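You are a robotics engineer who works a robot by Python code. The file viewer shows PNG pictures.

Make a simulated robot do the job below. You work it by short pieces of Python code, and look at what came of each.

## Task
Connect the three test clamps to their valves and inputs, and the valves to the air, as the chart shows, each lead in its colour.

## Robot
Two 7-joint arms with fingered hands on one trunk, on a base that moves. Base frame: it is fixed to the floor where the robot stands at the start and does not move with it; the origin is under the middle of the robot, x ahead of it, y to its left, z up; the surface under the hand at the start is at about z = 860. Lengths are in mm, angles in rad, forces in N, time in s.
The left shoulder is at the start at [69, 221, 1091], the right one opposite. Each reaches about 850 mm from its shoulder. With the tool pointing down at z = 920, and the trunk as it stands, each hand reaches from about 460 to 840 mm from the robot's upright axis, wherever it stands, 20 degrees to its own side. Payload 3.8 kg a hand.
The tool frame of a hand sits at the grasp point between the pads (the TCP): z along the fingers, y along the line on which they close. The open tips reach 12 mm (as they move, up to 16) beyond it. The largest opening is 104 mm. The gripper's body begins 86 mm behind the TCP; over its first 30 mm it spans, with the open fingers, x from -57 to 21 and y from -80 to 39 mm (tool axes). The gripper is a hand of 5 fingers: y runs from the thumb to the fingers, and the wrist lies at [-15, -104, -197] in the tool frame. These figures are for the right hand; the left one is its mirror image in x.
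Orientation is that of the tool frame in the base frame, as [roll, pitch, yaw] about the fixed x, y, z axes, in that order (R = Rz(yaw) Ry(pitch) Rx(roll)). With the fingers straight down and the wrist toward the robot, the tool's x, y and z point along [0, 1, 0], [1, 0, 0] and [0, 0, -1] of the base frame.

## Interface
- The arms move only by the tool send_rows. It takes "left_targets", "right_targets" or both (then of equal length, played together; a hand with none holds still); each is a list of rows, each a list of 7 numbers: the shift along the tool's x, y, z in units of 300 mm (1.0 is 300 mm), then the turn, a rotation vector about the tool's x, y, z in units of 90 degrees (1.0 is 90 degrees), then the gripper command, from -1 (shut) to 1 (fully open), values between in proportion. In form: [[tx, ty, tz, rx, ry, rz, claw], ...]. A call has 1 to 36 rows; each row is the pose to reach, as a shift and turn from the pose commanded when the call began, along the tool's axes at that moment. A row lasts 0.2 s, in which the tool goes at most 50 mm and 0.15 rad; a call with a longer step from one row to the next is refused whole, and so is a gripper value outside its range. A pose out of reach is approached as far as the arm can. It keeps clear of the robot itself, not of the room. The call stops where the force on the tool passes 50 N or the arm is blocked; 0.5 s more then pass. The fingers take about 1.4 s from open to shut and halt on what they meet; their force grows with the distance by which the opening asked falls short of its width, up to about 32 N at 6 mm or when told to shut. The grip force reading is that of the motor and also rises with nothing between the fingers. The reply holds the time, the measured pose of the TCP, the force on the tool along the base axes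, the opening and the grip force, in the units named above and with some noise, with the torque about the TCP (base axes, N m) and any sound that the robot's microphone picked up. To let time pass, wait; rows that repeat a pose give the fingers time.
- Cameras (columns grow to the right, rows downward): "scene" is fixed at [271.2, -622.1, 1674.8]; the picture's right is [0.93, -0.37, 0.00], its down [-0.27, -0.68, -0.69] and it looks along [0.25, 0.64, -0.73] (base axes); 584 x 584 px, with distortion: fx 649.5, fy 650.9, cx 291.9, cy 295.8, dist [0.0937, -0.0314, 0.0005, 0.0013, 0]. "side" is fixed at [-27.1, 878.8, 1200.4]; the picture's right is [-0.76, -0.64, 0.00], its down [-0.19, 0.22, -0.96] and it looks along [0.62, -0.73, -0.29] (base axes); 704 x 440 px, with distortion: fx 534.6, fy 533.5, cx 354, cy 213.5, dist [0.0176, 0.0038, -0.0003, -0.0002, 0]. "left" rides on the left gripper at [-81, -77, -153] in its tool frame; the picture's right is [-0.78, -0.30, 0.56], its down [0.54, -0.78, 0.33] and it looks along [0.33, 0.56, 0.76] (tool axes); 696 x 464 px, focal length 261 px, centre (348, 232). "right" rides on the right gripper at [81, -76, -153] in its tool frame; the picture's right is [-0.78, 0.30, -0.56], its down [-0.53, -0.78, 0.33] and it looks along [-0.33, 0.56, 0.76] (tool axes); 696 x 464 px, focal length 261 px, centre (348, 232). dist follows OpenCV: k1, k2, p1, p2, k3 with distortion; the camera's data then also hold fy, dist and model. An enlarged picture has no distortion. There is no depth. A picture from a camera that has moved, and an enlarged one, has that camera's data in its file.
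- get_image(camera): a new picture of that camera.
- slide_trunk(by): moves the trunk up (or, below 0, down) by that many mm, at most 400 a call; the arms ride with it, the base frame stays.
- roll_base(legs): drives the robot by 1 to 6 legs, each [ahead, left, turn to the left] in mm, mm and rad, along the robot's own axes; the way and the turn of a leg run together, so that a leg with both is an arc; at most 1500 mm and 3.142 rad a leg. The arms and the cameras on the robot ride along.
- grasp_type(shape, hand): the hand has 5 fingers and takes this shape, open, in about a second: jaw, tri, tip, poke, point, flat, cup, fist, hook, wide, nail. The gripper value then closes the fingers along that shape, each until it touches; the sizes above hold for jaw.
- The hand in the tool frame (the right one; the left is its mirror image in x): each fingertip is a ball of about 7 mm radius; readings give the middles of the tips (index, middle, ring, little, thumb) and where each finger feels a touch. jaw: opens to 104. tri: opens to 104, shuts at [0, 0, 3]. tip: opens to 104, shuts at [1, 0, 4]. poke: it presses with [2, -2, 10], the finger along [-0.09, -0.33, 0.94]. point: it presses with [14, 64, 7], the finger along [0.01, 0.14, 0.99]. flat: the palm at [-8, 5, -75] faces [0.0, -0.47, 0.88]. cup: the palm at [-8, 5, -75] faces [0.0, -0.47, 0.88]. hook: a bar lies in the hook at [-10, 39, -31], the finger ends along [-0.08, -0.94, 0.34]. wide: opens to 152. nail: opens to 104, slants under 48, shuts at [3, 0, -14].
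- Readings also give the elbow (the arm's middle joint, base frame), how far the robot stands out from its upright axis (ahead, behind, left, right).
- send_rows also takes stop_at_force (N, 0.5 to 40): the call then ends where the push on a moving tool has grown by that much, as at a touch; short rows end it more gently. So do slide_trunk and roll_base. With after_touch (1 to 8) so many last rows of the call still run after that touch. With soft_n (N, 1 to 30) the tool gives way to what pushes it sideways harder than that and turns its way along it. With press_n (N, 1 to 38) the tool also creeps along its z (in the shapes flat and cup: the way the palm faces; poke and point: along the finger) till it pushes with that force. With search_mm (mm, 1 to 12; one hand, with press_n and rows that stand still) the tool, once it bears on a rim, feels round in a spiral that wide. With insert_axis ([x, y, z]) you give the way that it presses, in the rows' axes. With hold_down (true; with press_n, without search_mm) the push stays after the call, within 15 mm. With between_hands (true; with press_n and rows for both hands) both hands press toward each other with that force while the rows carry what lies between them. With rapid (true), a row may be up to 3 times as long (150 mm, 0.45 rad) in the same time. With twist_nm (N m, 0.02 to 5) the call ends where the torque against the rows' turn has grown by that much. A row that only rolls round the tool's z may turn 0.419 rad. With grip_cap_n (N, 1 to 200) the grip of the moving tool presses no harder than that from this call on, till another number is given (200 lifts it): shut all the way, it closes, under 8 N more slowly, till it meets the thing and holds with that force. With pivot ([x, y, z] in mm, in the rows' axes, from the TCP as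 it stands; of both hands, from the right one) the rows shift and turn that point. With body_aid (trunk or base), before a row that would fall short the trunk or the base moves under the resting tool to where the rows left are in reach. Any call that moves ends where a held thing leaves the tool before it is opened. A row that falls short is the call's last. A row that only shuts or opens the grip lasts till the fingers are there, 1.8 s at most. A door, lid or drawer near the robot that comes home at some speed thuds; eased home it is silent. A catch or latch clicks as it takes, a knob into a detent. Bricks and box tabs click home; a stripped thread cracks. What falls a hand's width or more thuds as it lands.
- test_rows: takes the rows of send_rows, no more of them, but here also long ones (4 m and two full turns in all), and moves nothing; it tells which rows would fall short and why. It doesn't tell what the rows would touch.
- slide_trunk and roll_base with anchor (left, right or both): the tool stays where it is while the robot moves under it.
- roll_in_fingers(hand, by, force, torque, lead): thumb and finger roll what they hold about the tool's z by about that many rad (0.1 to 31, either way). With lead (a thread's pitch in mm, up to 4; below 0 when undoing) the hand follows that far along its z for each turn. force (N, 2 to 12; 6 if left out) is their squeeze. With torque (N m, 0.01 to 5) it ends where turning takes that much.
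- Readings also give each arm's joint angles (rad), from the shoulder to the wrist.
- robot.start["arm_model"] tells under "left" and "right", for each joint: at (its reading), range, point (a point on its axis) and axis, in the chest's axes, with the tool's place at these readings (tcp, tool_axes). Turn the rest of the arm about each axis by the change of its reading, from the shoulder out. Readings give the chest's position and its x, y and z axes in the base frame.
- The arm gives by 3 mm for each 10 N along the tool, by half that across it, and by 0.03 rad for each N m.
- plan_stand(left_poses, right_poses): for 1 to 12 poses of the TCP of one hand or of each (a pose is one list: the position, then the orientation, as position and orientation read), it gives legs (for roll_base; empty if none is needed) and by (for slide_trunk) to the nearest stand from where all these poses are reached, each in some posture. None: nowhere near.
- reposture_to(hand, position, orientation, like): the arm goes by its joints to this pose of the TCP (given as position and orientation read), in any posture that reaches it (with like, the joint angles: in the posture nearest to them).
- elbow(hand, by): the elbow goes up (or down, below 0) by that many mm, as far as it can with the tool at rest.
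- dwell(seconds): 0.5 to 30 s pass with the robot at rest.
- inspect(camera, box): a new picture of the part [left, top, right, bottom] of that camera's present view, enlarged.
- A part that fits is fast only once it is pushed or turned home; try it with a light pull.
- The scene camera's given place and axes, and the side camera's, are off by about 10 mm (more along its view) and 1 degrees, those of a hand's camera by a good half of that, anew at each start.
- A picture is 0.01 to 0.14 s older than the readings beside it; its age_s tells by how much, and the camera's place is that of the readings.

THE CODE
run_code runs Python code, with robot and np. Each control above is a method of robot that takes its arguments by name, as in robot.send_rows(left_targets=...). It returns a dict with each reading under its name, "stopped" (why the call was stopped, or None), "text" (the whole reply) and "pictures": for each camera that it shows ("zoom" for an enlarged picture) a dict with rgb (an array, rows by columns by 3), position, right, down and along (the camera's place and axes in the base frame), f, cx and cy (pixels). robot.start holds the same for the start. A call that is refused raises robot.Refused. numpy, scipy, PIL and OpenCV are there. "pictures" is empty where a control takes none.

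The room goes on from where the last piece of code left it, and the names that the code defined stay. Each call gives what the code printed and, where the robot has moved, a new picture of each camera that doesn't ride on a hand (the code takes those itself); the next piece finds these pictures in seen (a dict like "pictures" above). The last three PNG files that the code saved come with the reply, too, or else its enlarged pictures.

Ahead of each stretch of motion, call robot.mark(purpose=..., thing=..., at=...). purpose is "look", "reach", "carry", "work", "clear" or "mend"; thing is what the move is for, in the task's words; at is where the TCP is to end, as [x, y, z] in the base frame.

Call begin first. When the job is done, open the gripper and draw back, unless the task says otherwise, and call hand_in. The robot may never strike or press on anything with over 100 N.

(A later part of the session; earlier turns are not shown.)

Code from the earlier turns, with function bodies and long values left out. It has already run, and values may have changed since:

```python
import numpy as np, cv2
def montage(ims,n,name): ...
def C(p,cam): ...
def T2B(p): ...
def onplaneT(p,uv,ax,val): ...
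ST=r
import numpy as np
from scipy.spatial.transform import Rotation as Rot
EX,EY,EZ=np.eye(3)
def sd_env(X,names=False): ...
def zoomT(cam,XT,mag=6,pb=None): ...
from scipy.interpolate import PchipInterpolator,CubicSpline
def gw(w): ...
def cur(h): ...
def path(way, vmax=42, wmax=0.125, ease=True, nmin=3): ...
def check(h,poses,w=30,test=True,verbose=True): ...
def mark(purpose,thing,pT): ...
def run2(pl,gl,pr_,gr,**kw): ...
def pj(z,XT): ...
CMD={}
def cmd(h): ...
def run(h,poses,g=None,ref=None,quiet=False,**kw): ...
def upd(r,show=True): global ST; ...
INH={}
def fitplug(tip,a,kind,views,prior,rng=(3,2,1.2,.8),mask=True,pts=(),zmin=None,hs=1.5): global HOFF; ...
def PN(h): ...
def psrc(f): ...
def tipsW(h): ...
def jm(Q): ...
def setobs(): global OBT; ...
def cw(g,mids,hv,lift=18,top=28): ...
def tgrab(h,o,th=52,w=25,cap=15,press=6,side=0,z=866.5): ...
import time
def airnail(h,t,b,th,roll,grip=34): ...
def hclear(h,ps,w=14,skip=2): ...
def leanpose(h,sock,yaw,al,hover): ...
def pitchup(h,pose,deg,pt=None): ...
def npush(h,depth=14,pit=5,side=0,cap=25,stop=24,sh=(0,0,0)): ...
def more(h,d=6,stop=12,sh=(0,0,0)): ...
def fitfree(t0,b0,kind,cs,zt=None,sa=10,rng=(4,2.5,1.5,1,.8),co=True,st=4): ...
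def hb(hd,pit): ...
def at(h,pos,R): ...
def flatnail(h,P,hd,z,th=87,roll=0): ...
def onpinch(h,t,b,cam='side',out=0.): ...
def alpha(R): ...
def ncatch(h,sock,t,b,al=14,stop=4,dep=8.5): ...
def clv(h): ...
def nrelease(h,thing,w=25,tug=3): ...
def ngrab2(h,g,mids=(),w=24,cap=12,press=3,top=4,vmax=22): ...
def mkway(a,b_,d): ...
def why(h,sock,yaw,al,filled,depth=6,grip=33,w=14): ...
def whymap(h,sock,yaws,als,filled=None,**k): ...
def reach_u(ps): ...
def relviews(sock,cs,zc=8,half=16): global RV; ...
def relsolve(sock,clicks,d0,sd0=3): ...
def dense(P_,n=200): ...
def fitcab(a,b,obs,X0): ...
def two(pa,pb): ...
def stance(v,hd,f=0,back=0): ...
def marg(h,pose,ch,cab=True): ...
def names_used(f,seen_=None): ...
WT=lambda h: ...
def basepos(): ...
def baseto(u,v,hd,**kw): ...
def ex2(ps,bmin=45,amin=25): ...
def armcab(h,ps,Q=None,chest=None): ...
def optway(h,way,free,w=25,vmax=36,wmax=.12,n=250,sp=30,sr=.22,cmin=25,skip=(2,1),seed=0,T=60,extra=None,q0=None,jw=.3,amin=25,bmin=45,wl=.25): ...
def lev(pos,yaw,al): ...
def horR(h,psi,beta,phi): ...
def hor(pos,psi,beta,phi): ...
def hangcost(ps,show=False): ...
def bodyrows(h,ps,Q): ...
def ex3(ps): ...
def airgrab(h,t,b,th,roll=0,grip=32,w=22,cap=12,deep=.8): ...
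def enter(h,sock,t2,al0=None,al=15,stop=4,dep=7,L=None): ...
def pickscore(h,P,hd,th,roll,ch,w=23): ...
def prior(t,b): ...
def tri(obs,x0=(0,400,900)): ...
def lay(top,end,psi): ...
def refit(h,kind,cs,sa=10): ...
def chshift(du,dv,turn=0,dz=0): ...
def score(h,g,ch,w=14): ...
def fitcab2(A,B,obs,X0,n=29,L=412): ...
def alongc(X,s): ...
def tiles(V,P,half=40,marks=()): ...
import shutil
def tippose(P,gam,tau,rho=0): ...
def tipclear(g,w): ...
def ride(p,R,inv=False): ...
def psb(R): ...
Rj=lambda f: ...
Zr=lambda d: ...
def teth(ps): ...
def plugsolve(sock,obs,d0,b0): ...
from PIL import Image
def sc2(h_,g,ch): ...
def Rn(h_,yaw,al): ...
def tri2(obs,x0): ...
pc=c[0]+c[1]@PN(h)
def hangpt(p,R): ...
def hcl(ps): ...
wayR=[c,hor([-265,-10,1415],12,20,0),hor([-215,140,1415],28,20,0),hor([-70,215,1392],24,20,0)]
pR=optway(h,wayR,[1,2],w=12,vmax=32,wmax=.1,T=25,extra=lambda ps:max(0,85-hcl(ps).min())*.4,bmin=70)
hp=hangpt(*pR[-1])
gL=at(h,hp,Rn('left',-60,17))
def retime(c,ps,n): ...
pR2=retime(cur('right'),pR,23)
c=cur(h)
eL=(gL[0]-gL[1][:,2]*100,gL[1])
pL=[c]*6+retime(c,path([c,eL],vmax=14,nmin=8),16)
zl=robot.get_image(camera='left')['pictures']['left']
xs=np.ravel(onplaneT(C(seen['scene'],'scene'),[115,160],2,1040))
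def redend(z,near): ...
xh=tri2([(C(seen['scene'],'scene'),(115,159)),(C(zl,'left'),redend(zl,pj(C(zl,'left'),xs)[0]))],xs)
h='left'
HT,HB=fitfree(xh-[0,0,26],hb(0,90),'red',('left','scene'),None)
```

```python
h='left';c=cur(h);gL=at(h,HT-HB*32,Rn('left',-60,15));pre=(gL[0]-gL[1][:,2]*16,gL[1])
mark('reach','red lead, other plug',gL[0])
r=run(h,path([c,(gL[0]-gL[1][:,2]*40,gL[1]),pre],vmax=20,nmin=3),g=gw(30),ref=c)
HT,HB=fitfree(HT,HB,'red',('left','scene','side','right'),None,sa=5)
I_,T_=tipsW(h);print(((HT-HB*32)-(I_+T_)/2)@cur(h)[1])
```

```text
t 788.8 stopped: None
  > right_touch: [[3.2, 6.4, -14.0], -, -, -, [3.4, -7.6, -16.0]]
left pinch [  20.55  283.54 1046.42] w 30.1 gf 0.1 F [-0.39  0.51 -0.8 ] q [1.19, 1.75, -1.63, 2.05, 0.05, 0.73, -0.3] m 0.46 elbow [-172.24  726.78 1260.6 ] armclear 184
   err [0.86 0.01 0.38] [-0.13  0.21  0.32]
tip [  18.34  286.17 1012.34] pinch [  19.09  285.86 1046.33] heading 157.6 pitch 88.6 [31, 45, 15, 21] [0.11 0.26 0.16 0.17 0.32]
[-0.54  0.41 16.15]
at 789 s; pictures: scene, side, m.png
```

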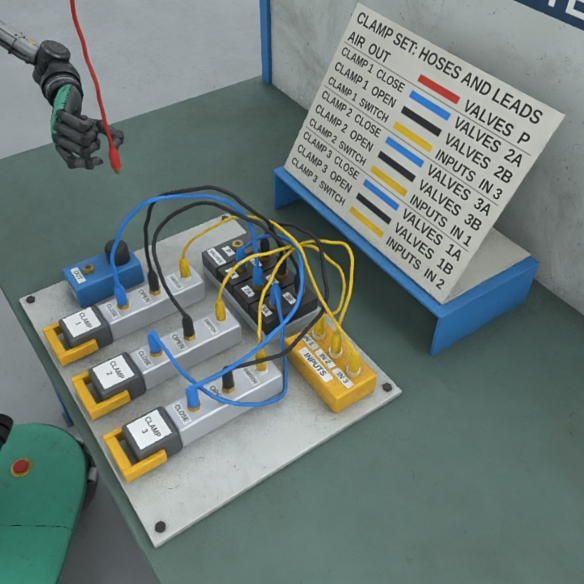

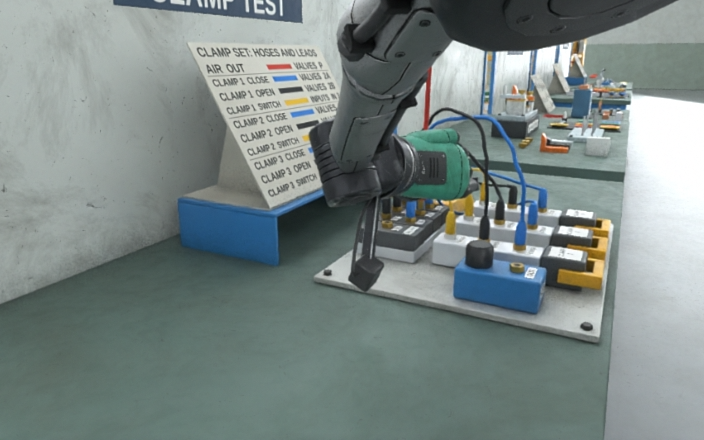

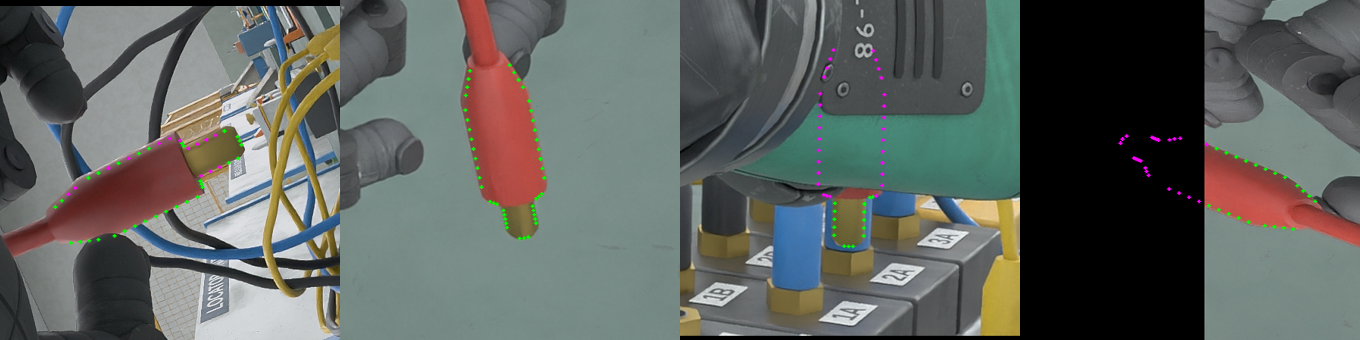

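```python
h='left';c=cur(h);I_,T_=tipsW(h);e=(HT-HB*32)-(I_+T_)/2+c[1][:,2]*1.0;g_=(c[0]+e,c[1])
r=run(h,[(c[0]+e*f,c[1]) for f in(.35,.75,1,1,1,1,1)],g=[gw(28)]*4+[-1]*3,ref=c,grip_cap_n=20)
p_,R_=cur(h);INH[h]=((HT-p_)@R_,HB@R_);print(ST['left_fingertips'][0],ST['left_fingertips'][4])
t_,b_=refit(h,'red',('left','scene','side'),6)
shutil.copy('m.png','a.png');t_,b_=refit('right','red',('right',),8)
```

```text
t 792.1 stopped: None
  > left_mean force: [-0.06, 0.01, -0.18]
  > right_mean force: [0.06, -0.01, -0.59]
  > right_touch: [[2.9, 7.7, -14.2], -, -, -, [4.3, -7.4, -15.4]]
left pinch [  27.83  270.33 1040.62] w 0.0 gf 20.1 F [0.46 0.61 0.1 ] q [1.18, 1.69, -1.62, 2.02, 0.05, 0.7, -0.3] m 0.50 elbow [-159.68  719.59 1253.5 ] armclear 179
   err [-0.65  1.19 -0.85] [0. 0. 0.]
[-3.7, 2.6, -13.9] [-1.4, -7.8, -16.2]
in hand: theta 73.4 skew 2.7 pinch from tip 32.3 lateral 2.8 outward 15.9
[  27.76  271.48 1011.29] heading -121.3 pitch 86.6 [21, 42, 8]
in hand: theta 96.2 skew -1.7 pinch from tip 33.2 lateral -0.2 outward -2.8
[ -85.13  205.48 1360.23] heading -152.7 pitch 63.8 [26]
at 792 s; pictures: scene, side, a.png, m.png
```

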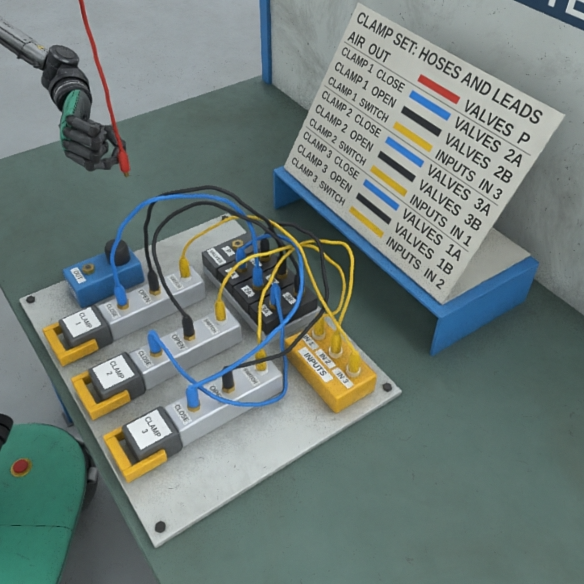

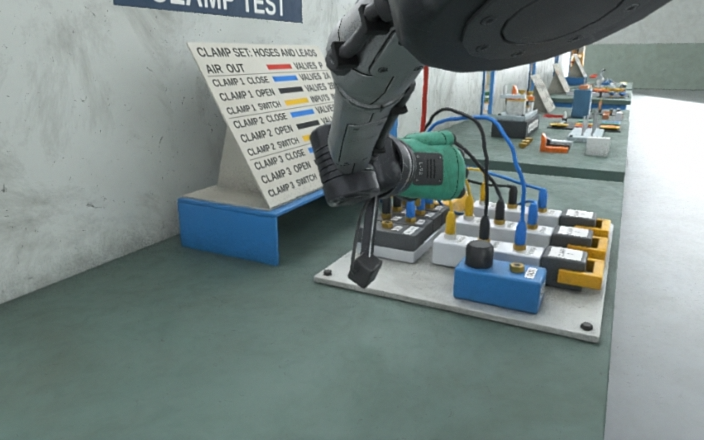

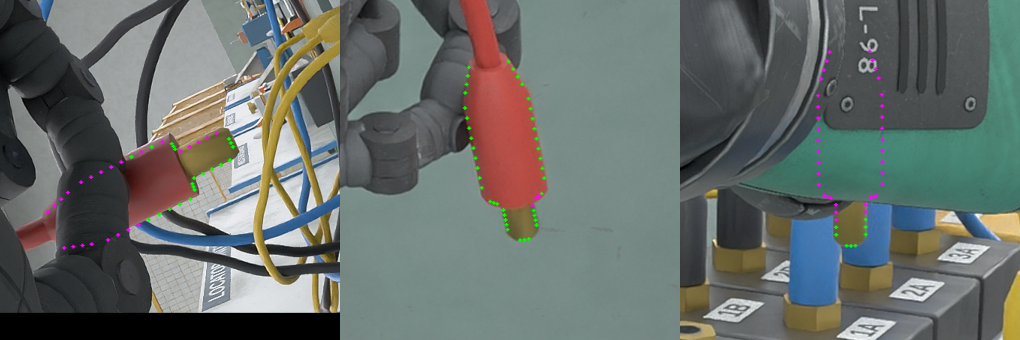

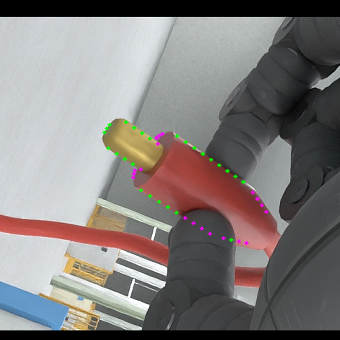

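```python
h='left';c=cmd(h)
z1=zoomT('scene',[27,272,1065],5);z1r=zoomT('right',[27,272,1065],4)
mark('mend','red lead, other plug',c[0])
r=run(h,[c,c,c],g=gw(30),ref=c)
time.sleep(.6)
z2=zoomT('scene',[27,272,1065],5);z2r=zoomT('right',[27,272,1065],4)
Image.fromarray(np.hstack([z1['rgb'],z2['rgb']])).save('a.png');Image.fromarray(np.hstack([z1r['rgb'],z2r['rgb']])).save('b.png')
HT2,HB2=fitfree(HT+cur(h)[1][:,2]*3,HB,'red',('left','scene','side'),None,sa=5,st=8)
I_,T_=tipsW(h);print(((HT2-HB2*32)-(I_+T_)/2)@cur(h)[1],ST['left_fingertips'])
```

```text
t 793.4 stopped: None
  > left_mean force: [-0.07, -0.11, -0.07]
  > right_mean force: [-0.01, -0.01, -0.57]
  > right_touch: [[3.3, 6.7, -13.9], -, -, -, [4.3, -7.9, -15.4]]
left pinch [  27.92  270.31 1040.62] w 29.2 gf 0.1 F [ 0.66 -0.26  0.7 ] q [1.18, 1.69, -1.62, 2.02, 0.05, 0.7, -0.3] m 0.50 elbow [-159.68  719.59 1253.5 ] armclear 179
   err [-0.55  1.17 -0.85] [0. 0. 0.]
tip [  27.58  271.61 1011.13] pinch [  28.5   272.   1045.12] heading -156.7 pitch 88.3 [30, 45, 9] [0.13 0.33 0.2  0.23 0.47]
[ 4.32 -0.93 16.07] [[-1.9, 22.4, -12.8], [9.1, -4.2, -47.4], [25.4, -6.7, -54.5], [38.0, -7.8, -62.4], [-2.5, -23.1, -15.3]]
at 794 s; pictures: scene, side, a.png, b.png, m.png
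```

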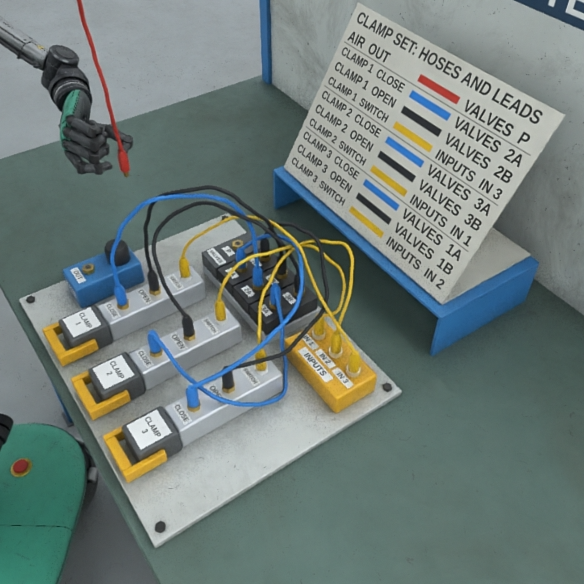

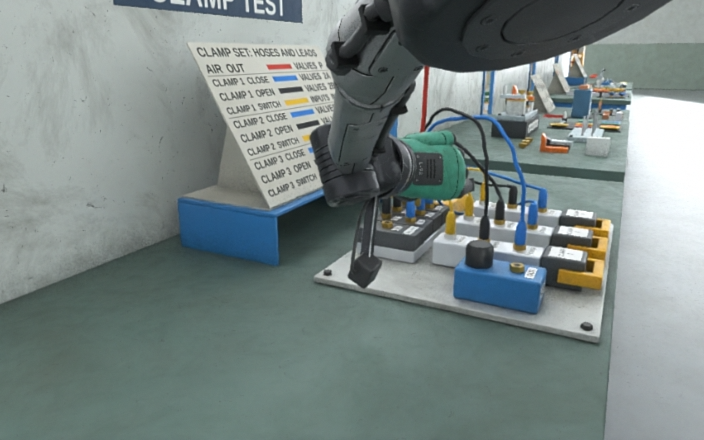

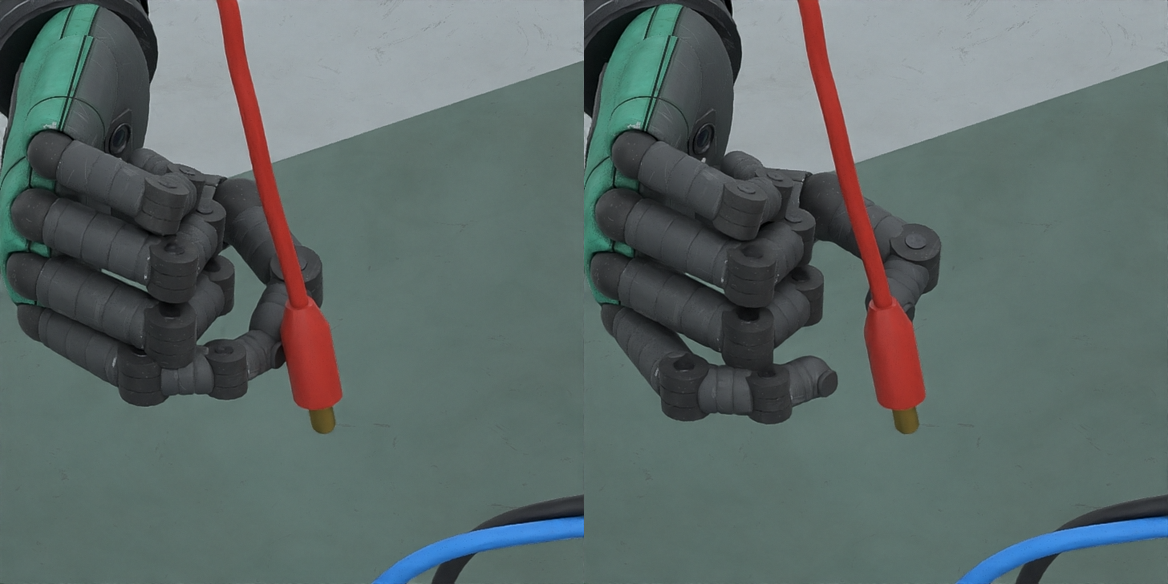

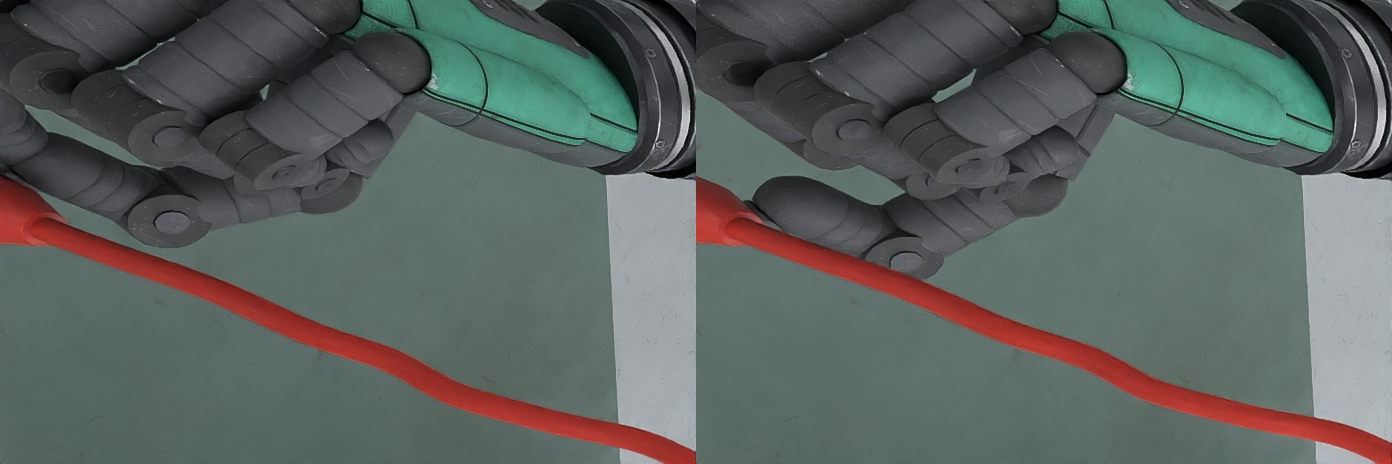

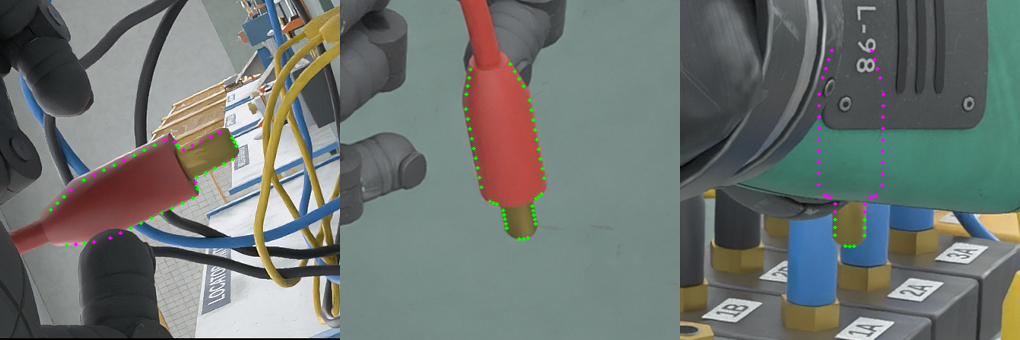

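```python
h='left';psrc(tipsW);print(HOFF)
I_,T_=tipsW(h);f_=np.array(ST['left_fingertips']);p_,R_=cur(h);Xs=[I_,T_]+[p_+R_@f_[k] for k in(1,2,3)]
ims=[]
for cam,mag in(('scene',8),('left',3.5),('right',6),('side',8)):
    z=zoomT(cam,(I_+T_)/2+[0,0,4],mag);im=z['rgb'].copy()
    for X in Xs:
        uv=pj(z,X)[0];r_=7*z['f']/((T2B(X)-z['position'])@z['along']);cv2.circle(im,tuple(int(round(x)) for x in uv),int(r_),(0,255,255),1)
    for s_ in(0,13,32,50):cv2.circle(im,tuple(int(round(x)) for x in pj(z,HT2-HB2*s_)[0]),3,(0,255,0),-1)
    ims.append(cv2.resize(im,None,fx=584/im.shape[0],fy=584/im.shape[0]))
Image.fromarray(np.hstack(ims[:2])).save('a.png');Image.fromarray(np.hstack(ims[2:])).save('b.png')
```

```text
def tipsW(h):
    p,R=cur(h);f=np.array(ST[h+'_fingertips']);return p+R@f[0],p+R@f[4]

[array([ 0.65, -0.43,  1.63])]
at 794 s; pictures: a.png, b.png
```

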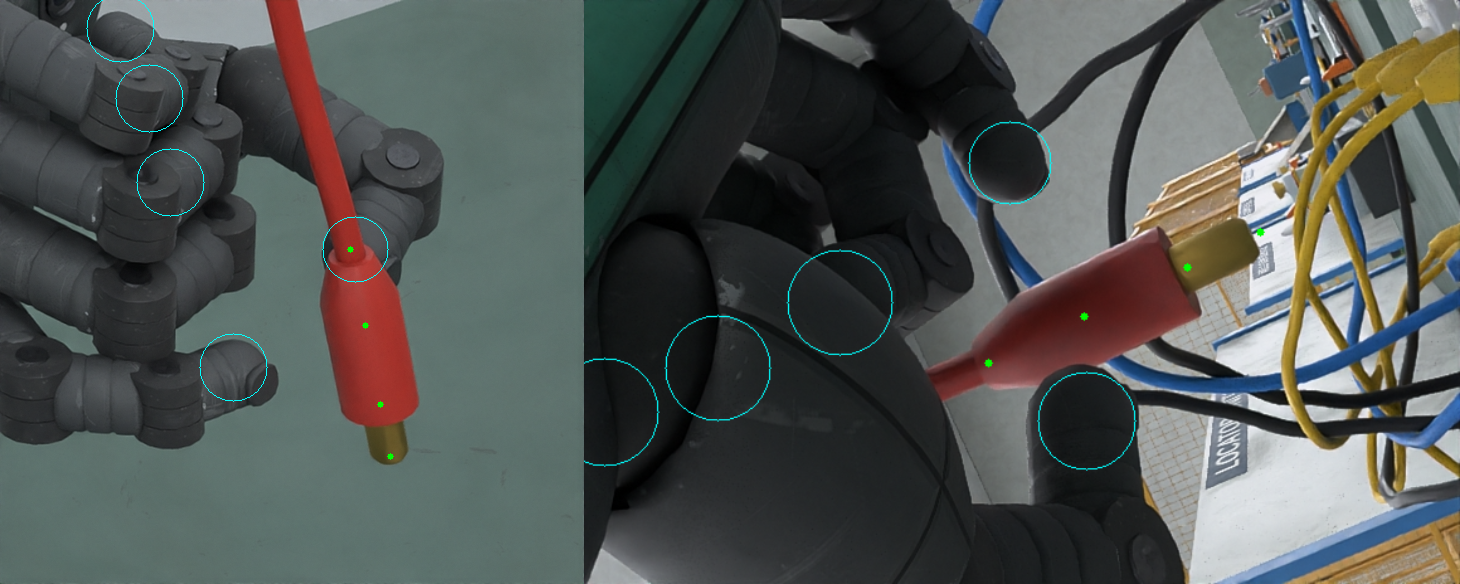

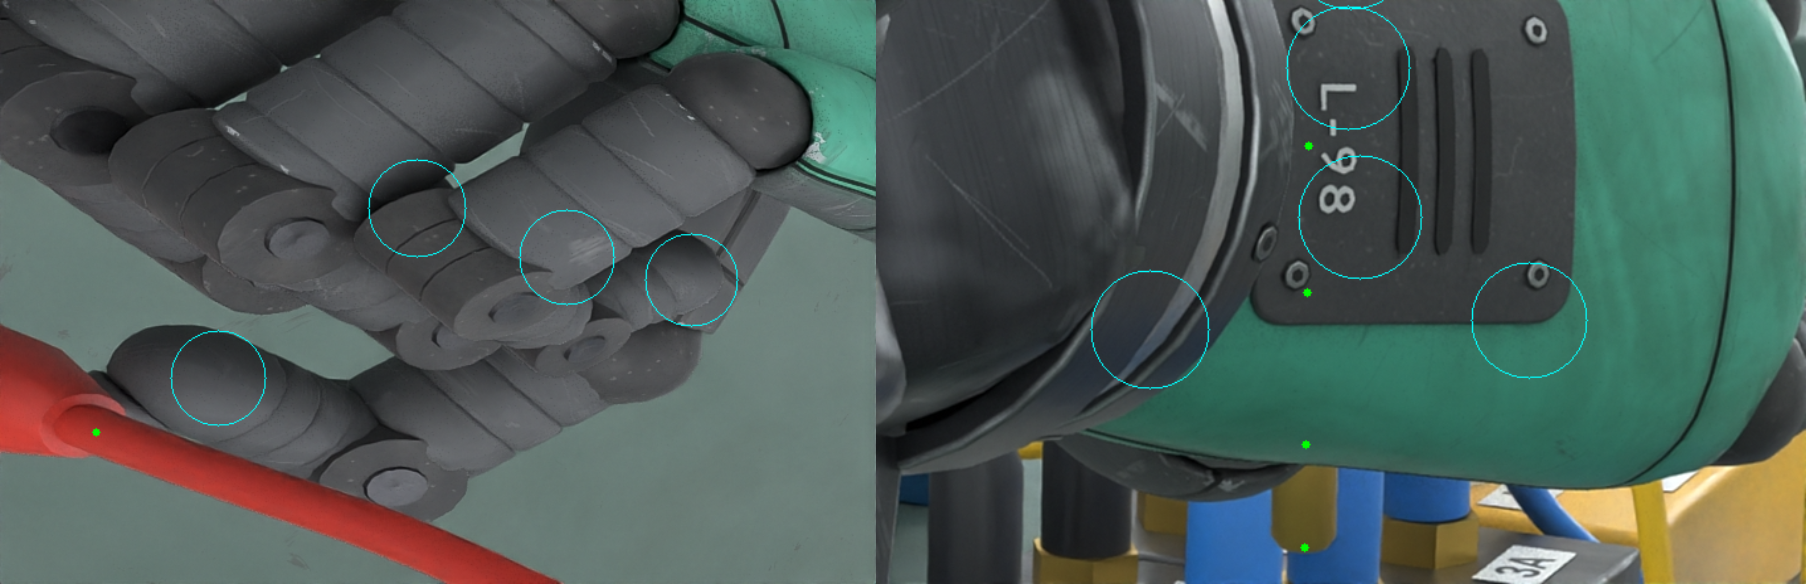

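```python
h='left';zS=zoomT('scene',(I_+T_)/2+[0,0,4],8);zL=zoomT('left',(I_+T_)/2+[0,0,4],3.5)
xd=tri2([(zS,(226,238)),(zL,np.array([935-584,258])*464/584)],(I_+T_)/2);print('middle finger joint in tool',(xd-cur(h)[0])@cur(h)[1])
c=cur(h);m_=(I_+T_)/2;pt=(m_-c[0])@c[1];R2=Rn('left',-60,11);tg=HT2-HB2*32+hb(-60,0)*3.5;g_=(tg-R2@pt,R2)
mark('mend','red lead, other plug',g_[0])
r=run(h,path([c,g_],vmax=6,wmax=.03,nmin=4),g=gw(30),ref=c)
HT3,HB3=fitfree(HT2,HB2,'red',('left','scene','side'),None,sa=5,st=8)
I_,T_=tipsW(h);print(((HT3-HB3*32)-(I_+T_)/2)@cur(h)[1],HT3-HT2)
```

```text
[  10.  295. 1056.] [-4.7 10.5 -3.8  9.5]
middle finger joint in tool [  6.58   3.02 -29.76]
t 795.4 stopped: None
  > right_touch: [[3.0, 6.8, -13.8], -, -, -, [3.3, -8.3, -16.6]]
left pinch [  38.23  251.68 1042.18] w 29.2 gf 0.0 F [-0.09 -1.21  0.6 ] q [1.19, 1.62, -1.63, 1.97, 0.14, 0.7, -0.42] m 0.54 elbow [-145.99  708.63 1243.2 ] armclear 170
   err [-0.63 -1.55  0.3 ] [-0.06 -0.15  0.06]
tip [  33.    279.5  1012.27] pinch [  33.16  279.87 1046.27] heading -114.6 pitch 89.3 [25, 37, 7] [0.14 0.36 0.2  0.24 0.58]
[-0.85 -9.37 -8.98] [5.41 7.9  1.14]
at 796 s; pictures: scene, side, m.png
```

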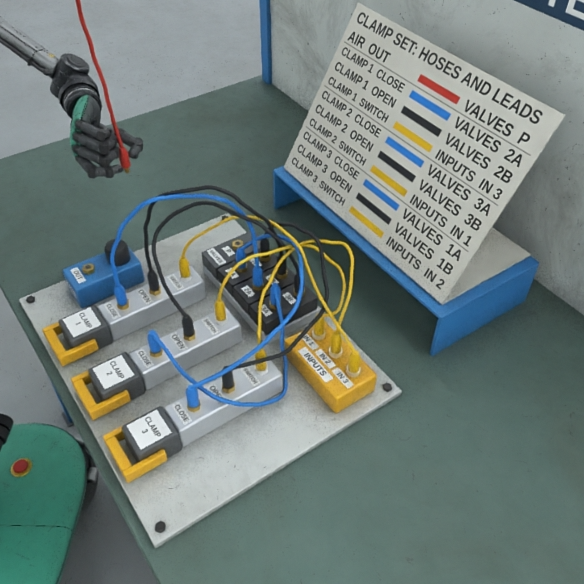

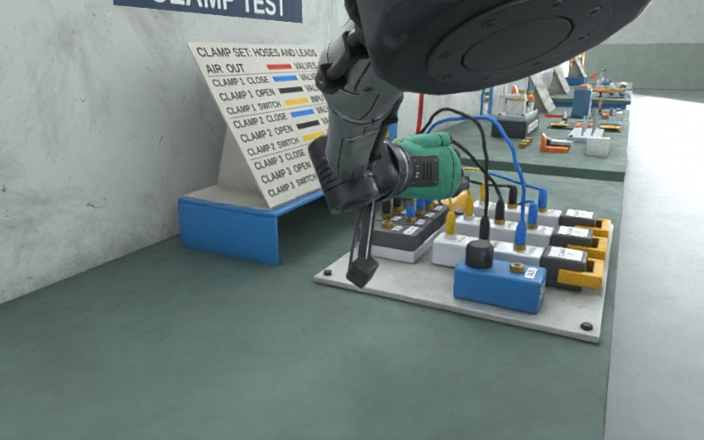

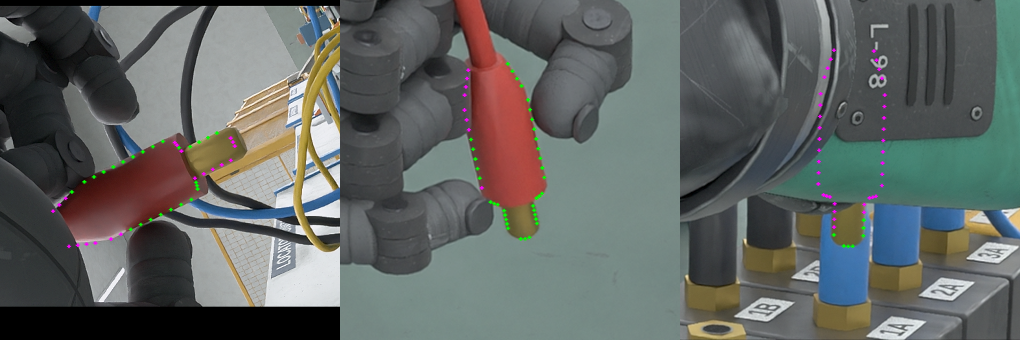

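```python
h='left';ims=[]
for i in range(4):
    z=zoomT('scene',HT3-HB3*25,10);ims.append(cv2.resize(z['rgb'],(350,350)));time.sleep(.3)
montage(ims,4,'a.png')
HT3,HB3=fitfree(HT3,HB3,'red',('left','scene','side'),None,sa=5,st=8)
I_,T_=tipsW(h);print(((HT3-HB3*32)-(I_+T_)/2)@cur(h)[1],HT3-HT2)
```

```text
tip [  32.99  279.57 1012.37] pinch [  33.02  279.64 1046.37] heading -116.7 pitch 89.9 [23, 37, 7] [0.14 0.37 0.2  0.3  0.57]
[-0.73 -9.15 -8.88] [5.41 7.97 1.24]
at 796 s; pictures: a.png, m.png
```

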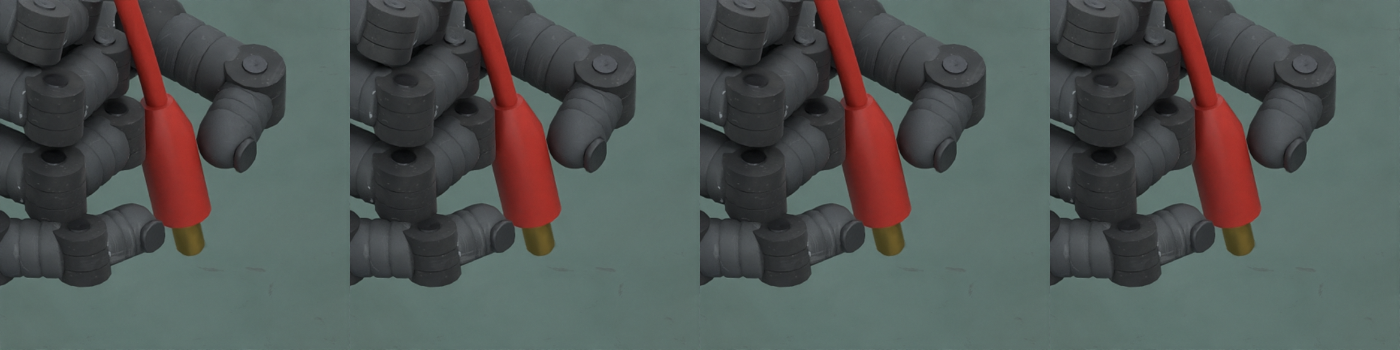

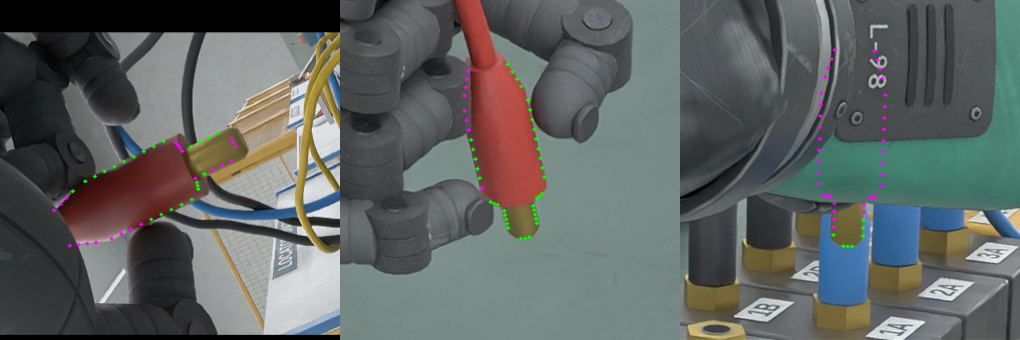

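```python
h='left';ims=[];HS=[]
for i in range(2):
    r=upd(robot.dwell(seconds=.6),False);print(r['time'])
    z=zoomT('scene',HT3-HB3*25,10);ims.append(cv2.resize(z['rgb'],(350,350)))
    I_,T_=tipsW(h);a_,b_=fitfree((I_+T_)/2-[0,0,32]-cur(h)[1][:,2]*5,HB3,'red',('left','scene','side'),None,sa=5,st=10);HS.append(a_)
    print(((a_-b_*32)-(I_+T_)/2)@cur(h)[1])
montage(ims,2,'a.png')
```

```text
796.3
tip [  32.97  279.21 1012.62] pinch [  33.11  279.25 1046.62] heading -164.8 pitch 89.8 [22, 37, 6] [0.15 0.37 0.2  0.26 0.59]
[-0.03 -9.09 -8.7 ]
796.9
tip [  32.99  279.21 1012.64] pinch [  33.12  279.28 1046.64] heading -151.8 pitch 89.7 [24, 37, 6] [0.14 0.37 0.2  0.29 0.56]
[-0.11 -8.98 -8.71]
at 797 s; pictures: scene, side, m.png, a.png
```

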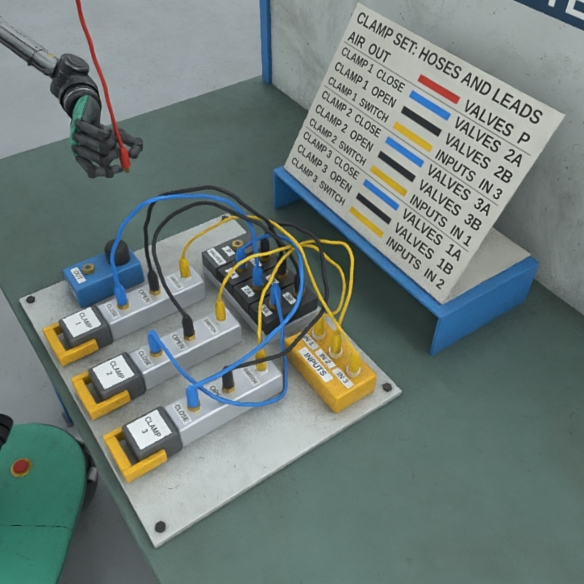

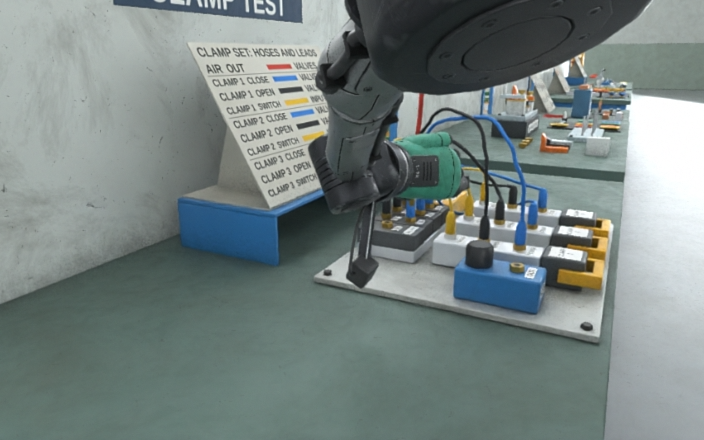

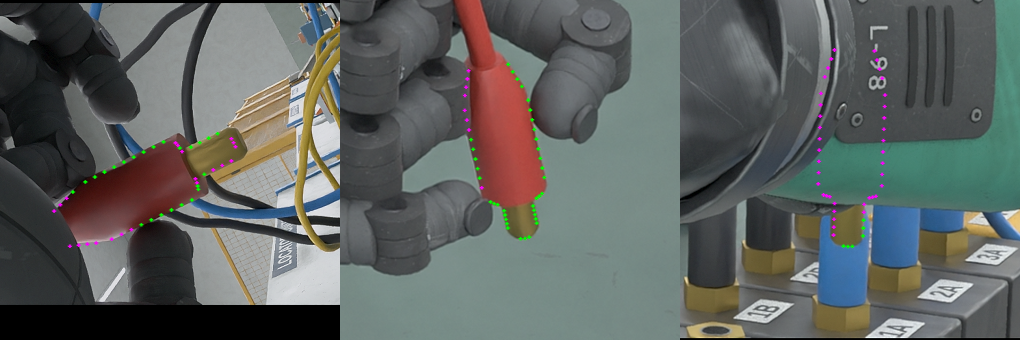

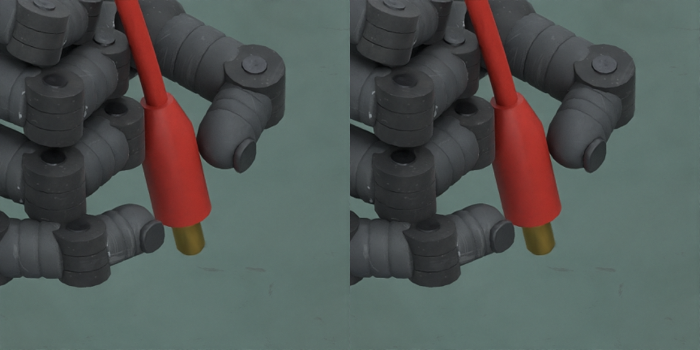

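```python
h='left';c=cmd(h);d=c[1]@np.array([0,-8.,-6.]);d[2]=0
r=run(h,[(c[0]+d*f,c[1]) for f in(.3,.65,1)],g=gw(30),ref=c)
I_,T_=tipsW(h);HT3,HB3=fitfree((I_+T_)/2-[0,0,32]-cur(h)[1][:,2]*4,HB3,'red',('left','scene','side'),None,sa=5,st=10)
print(((HT3-HB3*32)-(I_+T_)/2)@cur(h)[1])
```

```text
t 797.8 stopped: None
  > right_touch: [[3.3, 8.0, -13.7], -, -, -, [3.0, -7.6, -16.0]]
left pinch [  43.2   261.48 1041.18] w 29.2 gf 0.1 F [0.6  0.37 0.2 ] q [1.18, 1.63, -1.63, 1.95, 0.13, 0.74, -0.41] m 0.57 elbow [-146.01  711.11 1246.3 ] armclear 168
   err [ 0.35 -0.85 -0.7 ] [-0.06 -0.15  0.06]
tip [  38.11  289.89 1012.  ] pinch [  37.98  289.07 1045.99] heading 81.5 pitch 88.6 [22, 37, 6] [0.14 0.36 0.2  0.25 0.6 ]
[-0.06 -8.99 -8.73]
at 798 s; pictures: scene, side, m.png
```

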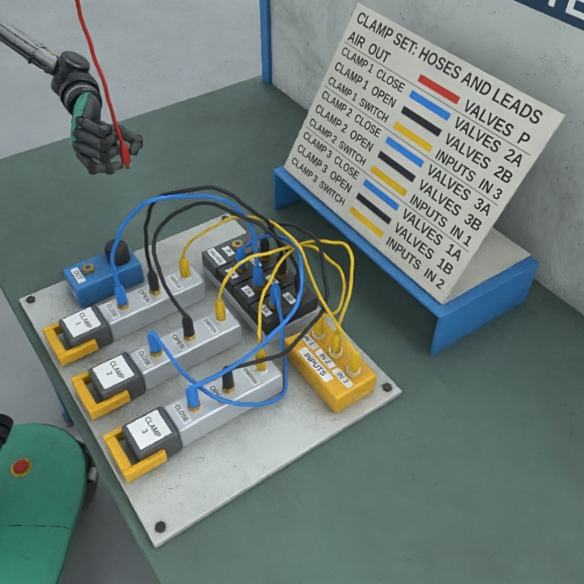

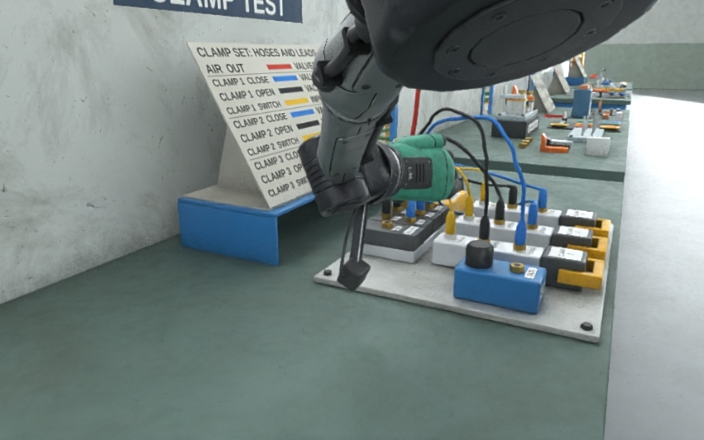

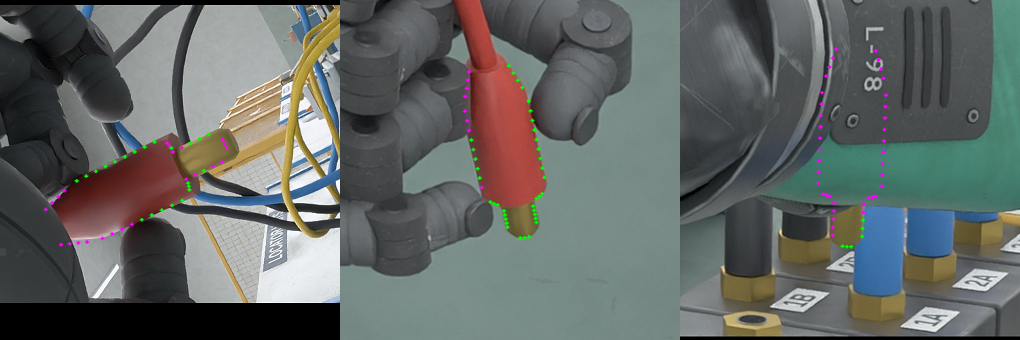

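```python
h='left';c=cur(h);I_,T_=tipsW(h);m_=(I_+T_)/2;d=np.array([21,288,1044.])-hb(-60,0)*3-m_;print(d)
r=run(h,[(c[0]+d*f,c[1]) for f in(.08,.27,.52,.76,.93,1)],g=gw(36),ref=c)
for i in range(2):
    if i:upd(robot.dwell(seconds=.6),False)
    I_,T_=tipsW(h);HT3,HB3=fitfree((I_+T_)/2-[0,0,32],hb(0,90),'red',('left','scene','side'),None,sa=5,st=12)
    print(((HT3-HB3*32)-(I_+T_)/2)@cur(h)[1]);shutil.copy('m.png','ab'[i]+'.png')
```

```text
[-15.01  13.41   1.61]
t 799.5 stopped: None
  > right_touch: [[2.6, 6.8, -14.4], -, -, -, [3.3, -8.5, -15.9]]
left pinch [  27.41  275.22 1042.68] w 35.0 gf 0.0 F [0.24 0.15 0.4 ] q [1.17, 1.7, -1.64, 2.01, 0.14, 0.74, -0.44] m 0.51 elbow [-160.72  718.71 1250.9 ] armclear 170
   err [-0.78  0.33 -0.11] [0. 0. 0.]
tip [  19.67  275.44 1013.97] pinch [  20.97  276.52 1047.93] heading -140.4 pitch 87.2 [29, 45, 0] [0.56 1.82 1.3  0.24 0.6 ]
[ 4.33  5.31 13.13]
tip [  21.22  281.17 1011.7 ] pinch [  22.13  281.54 1045.68] heading -157.7 pitch 88.4 [34, 45, 4] [0.16 0.39 0.21 0.25 0.52]
[ 0.55  1.9  10.15]
at 801 s; pictures: scene, side, a.png, m.png, b.png
```

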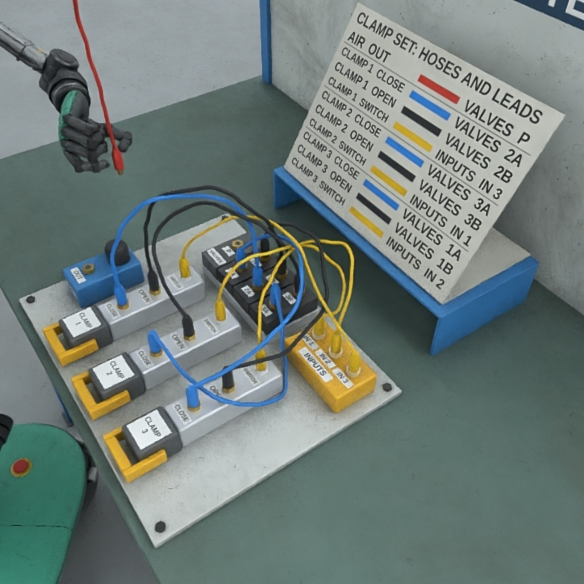

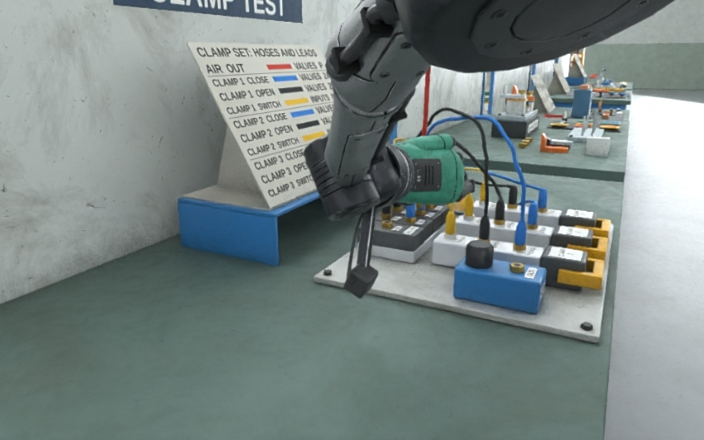

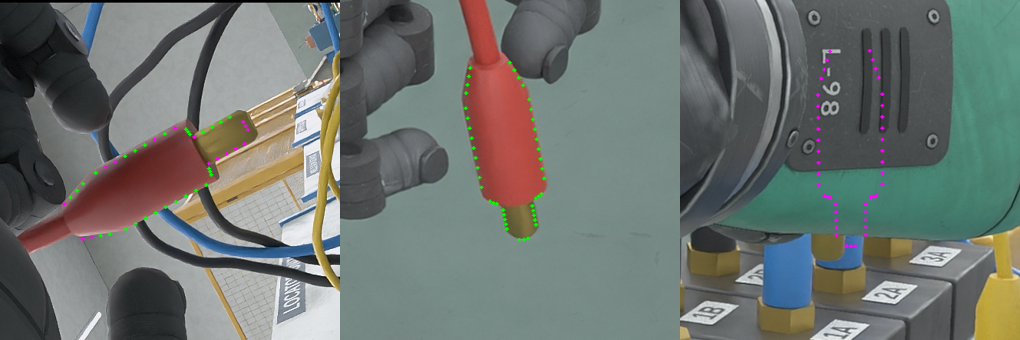

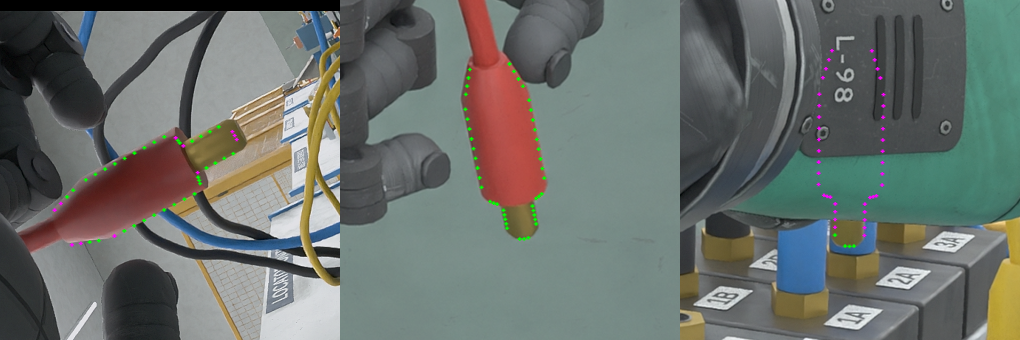

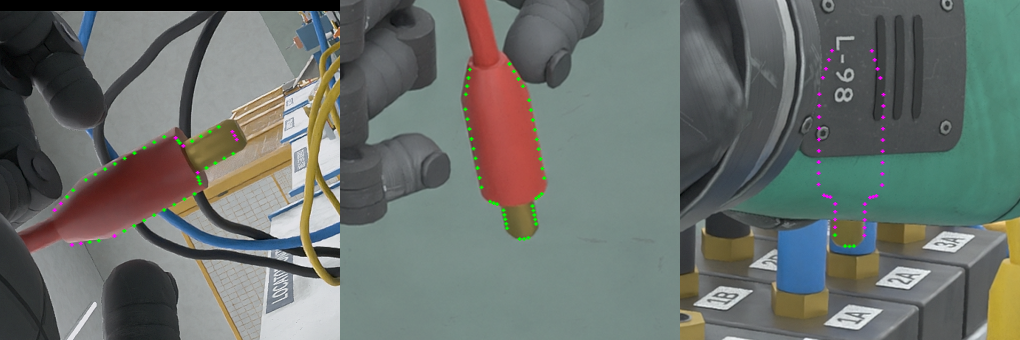

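```python
h='left'
def relplug():
    global HT3,HB3
    I_,T_=tipsW('left');HT3,HB3=fitfree((I_+T_)/2-[0,0,32]+cur('left')[1][:,2]*2,hb(0,90),'red',('left','scene','side'),None,sa=5,st=12)
    e=((HT3-HB3*32)-(I_+T_)/2);print('rel',e@cur('left')[1]);return e
upd(robot.dwell(seconds=.6),False);e=relplug()
c=cur(h);d=e+hb(-60,0)*.5;d[2]=0
if np.linalg.norm(d)<18:
    r=run(h,[(c[0]+d*f,c[1]) for f in(.08,.27,.52,.76,.93,1)],g=gw(27),ref=c);e=relplug()
```

```text
tip [  21.27  281.21 1011.71] pinch [  22.11  281.48 1045.69] heading -162.1 pitch 88.5 [34, 45, 4] [0.16 0.39 0.21 0.24 0.52]
rel [ 0.56  1.94 10.18]
t 803.5 stopped: None
  > right_touch: [[3.5, 7.4, -14.1], -, -, -, [2.9, -7.8, -16.0]]
left pinch [  31.47  263.62 1042.48] w 26.4 gf 0.1 F [-0.56  0.24  0.3 ] q [1.17, 1.66, -1.63, 1.99, 0.14, 0.72, -0.43] m 0.52 elbow [-152.24  715.92 1251.3 ] armclear 170
   err [ 0.38 -1.64 -1.1 ] [0. 0. 0.]
tip [  23.04  278.49 1011.36] pinch [  23.92  279.44 1045.34] heading -133.1 pitch 87.8 [23, 43, 6] [0.16 0.39 0.21 0.25 0.61]
rel [-0.91 -1.87  0.8 ]
at 804 s; pictures: scene, side, m.png
```

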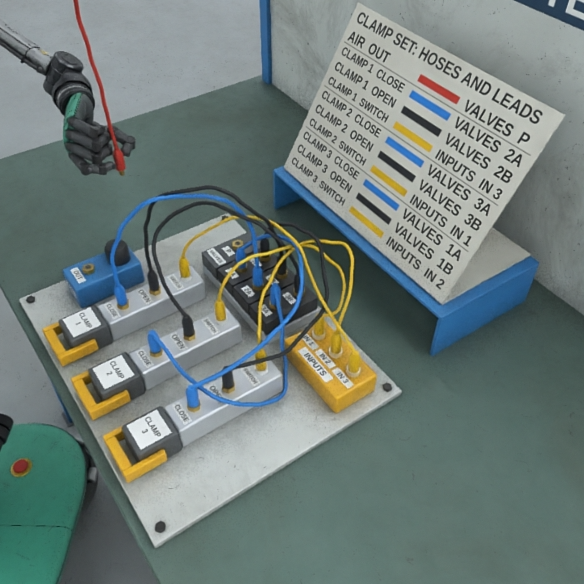

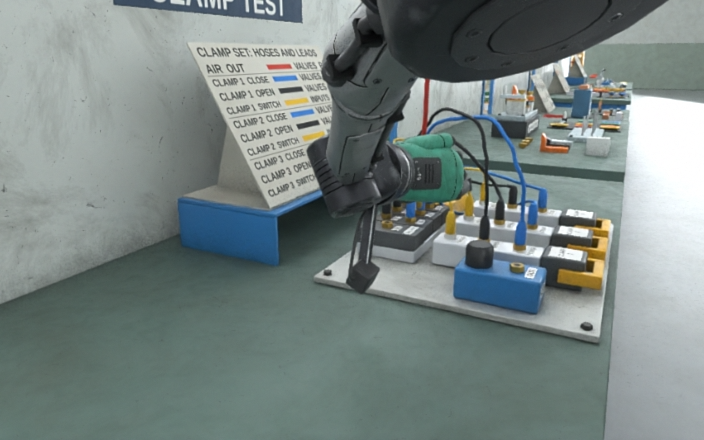

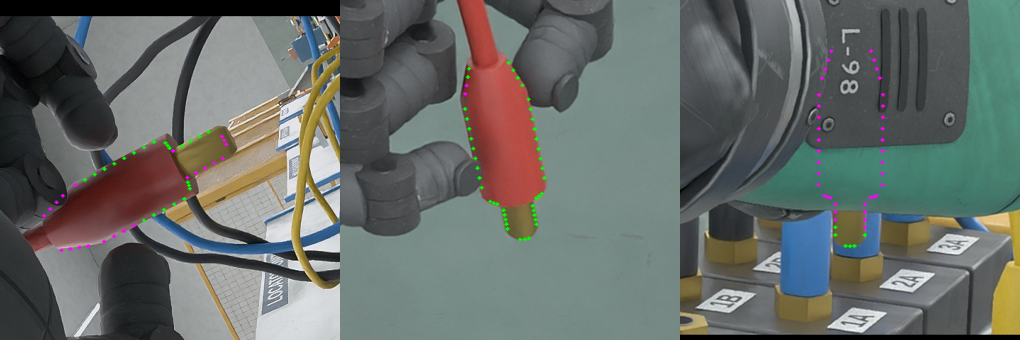

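```python
h='left';c=cmd(h);d=c[1]@np.array([0,-1.,.7]);d[2]=0
r=run(h,[(c[0]+d,c[1])]*2,g=-1,ref=c,grip_cap_n=7)
print(ST['left_fingertips'][0],ST['left_fingertips'][4])
p_,R_=cur(h);INH[h]=((HT3-p_)@R_,HB3@R_);t_,b_=refit(h,'red',('left','scene','side'),6)
```

```text
t 804.6 stopped: None
  > left_touch: [[-2.3, 6.6, -12.6], -, -, -, [-1.7, -8.7, -14.0]]
  > right_touch: [[3.2, 7.6, -13.8], -, -, -, [3.2, -7.9, -16.0]]
left pinch [  31.49  264.13 1043.18] w 11.7 gf 4.9 F [-0.39  0.51 -0.3 ] q [1.17, 1.66, -1.63, 1.99, 0.14, 0.73, -0.43] m 0.52 elbow [-152.24  715.92 1251.3 ] armclear 170
   err [-0.81 -1.04 -0.4 ] [0. 0. 0.]
[-3.3, 11.9, -12.8] [-2.0, -16.0, -14.8]
in hand: theta 79.1 skew 0.8 pinch from tip 32.4 lateral 0.5 outward 1.3
[  24.36  278.98 1011.49] heading -144.7 pitch 89.3 [22, 38, 6]
at 805 s; pictures: scene, side, m.png
```

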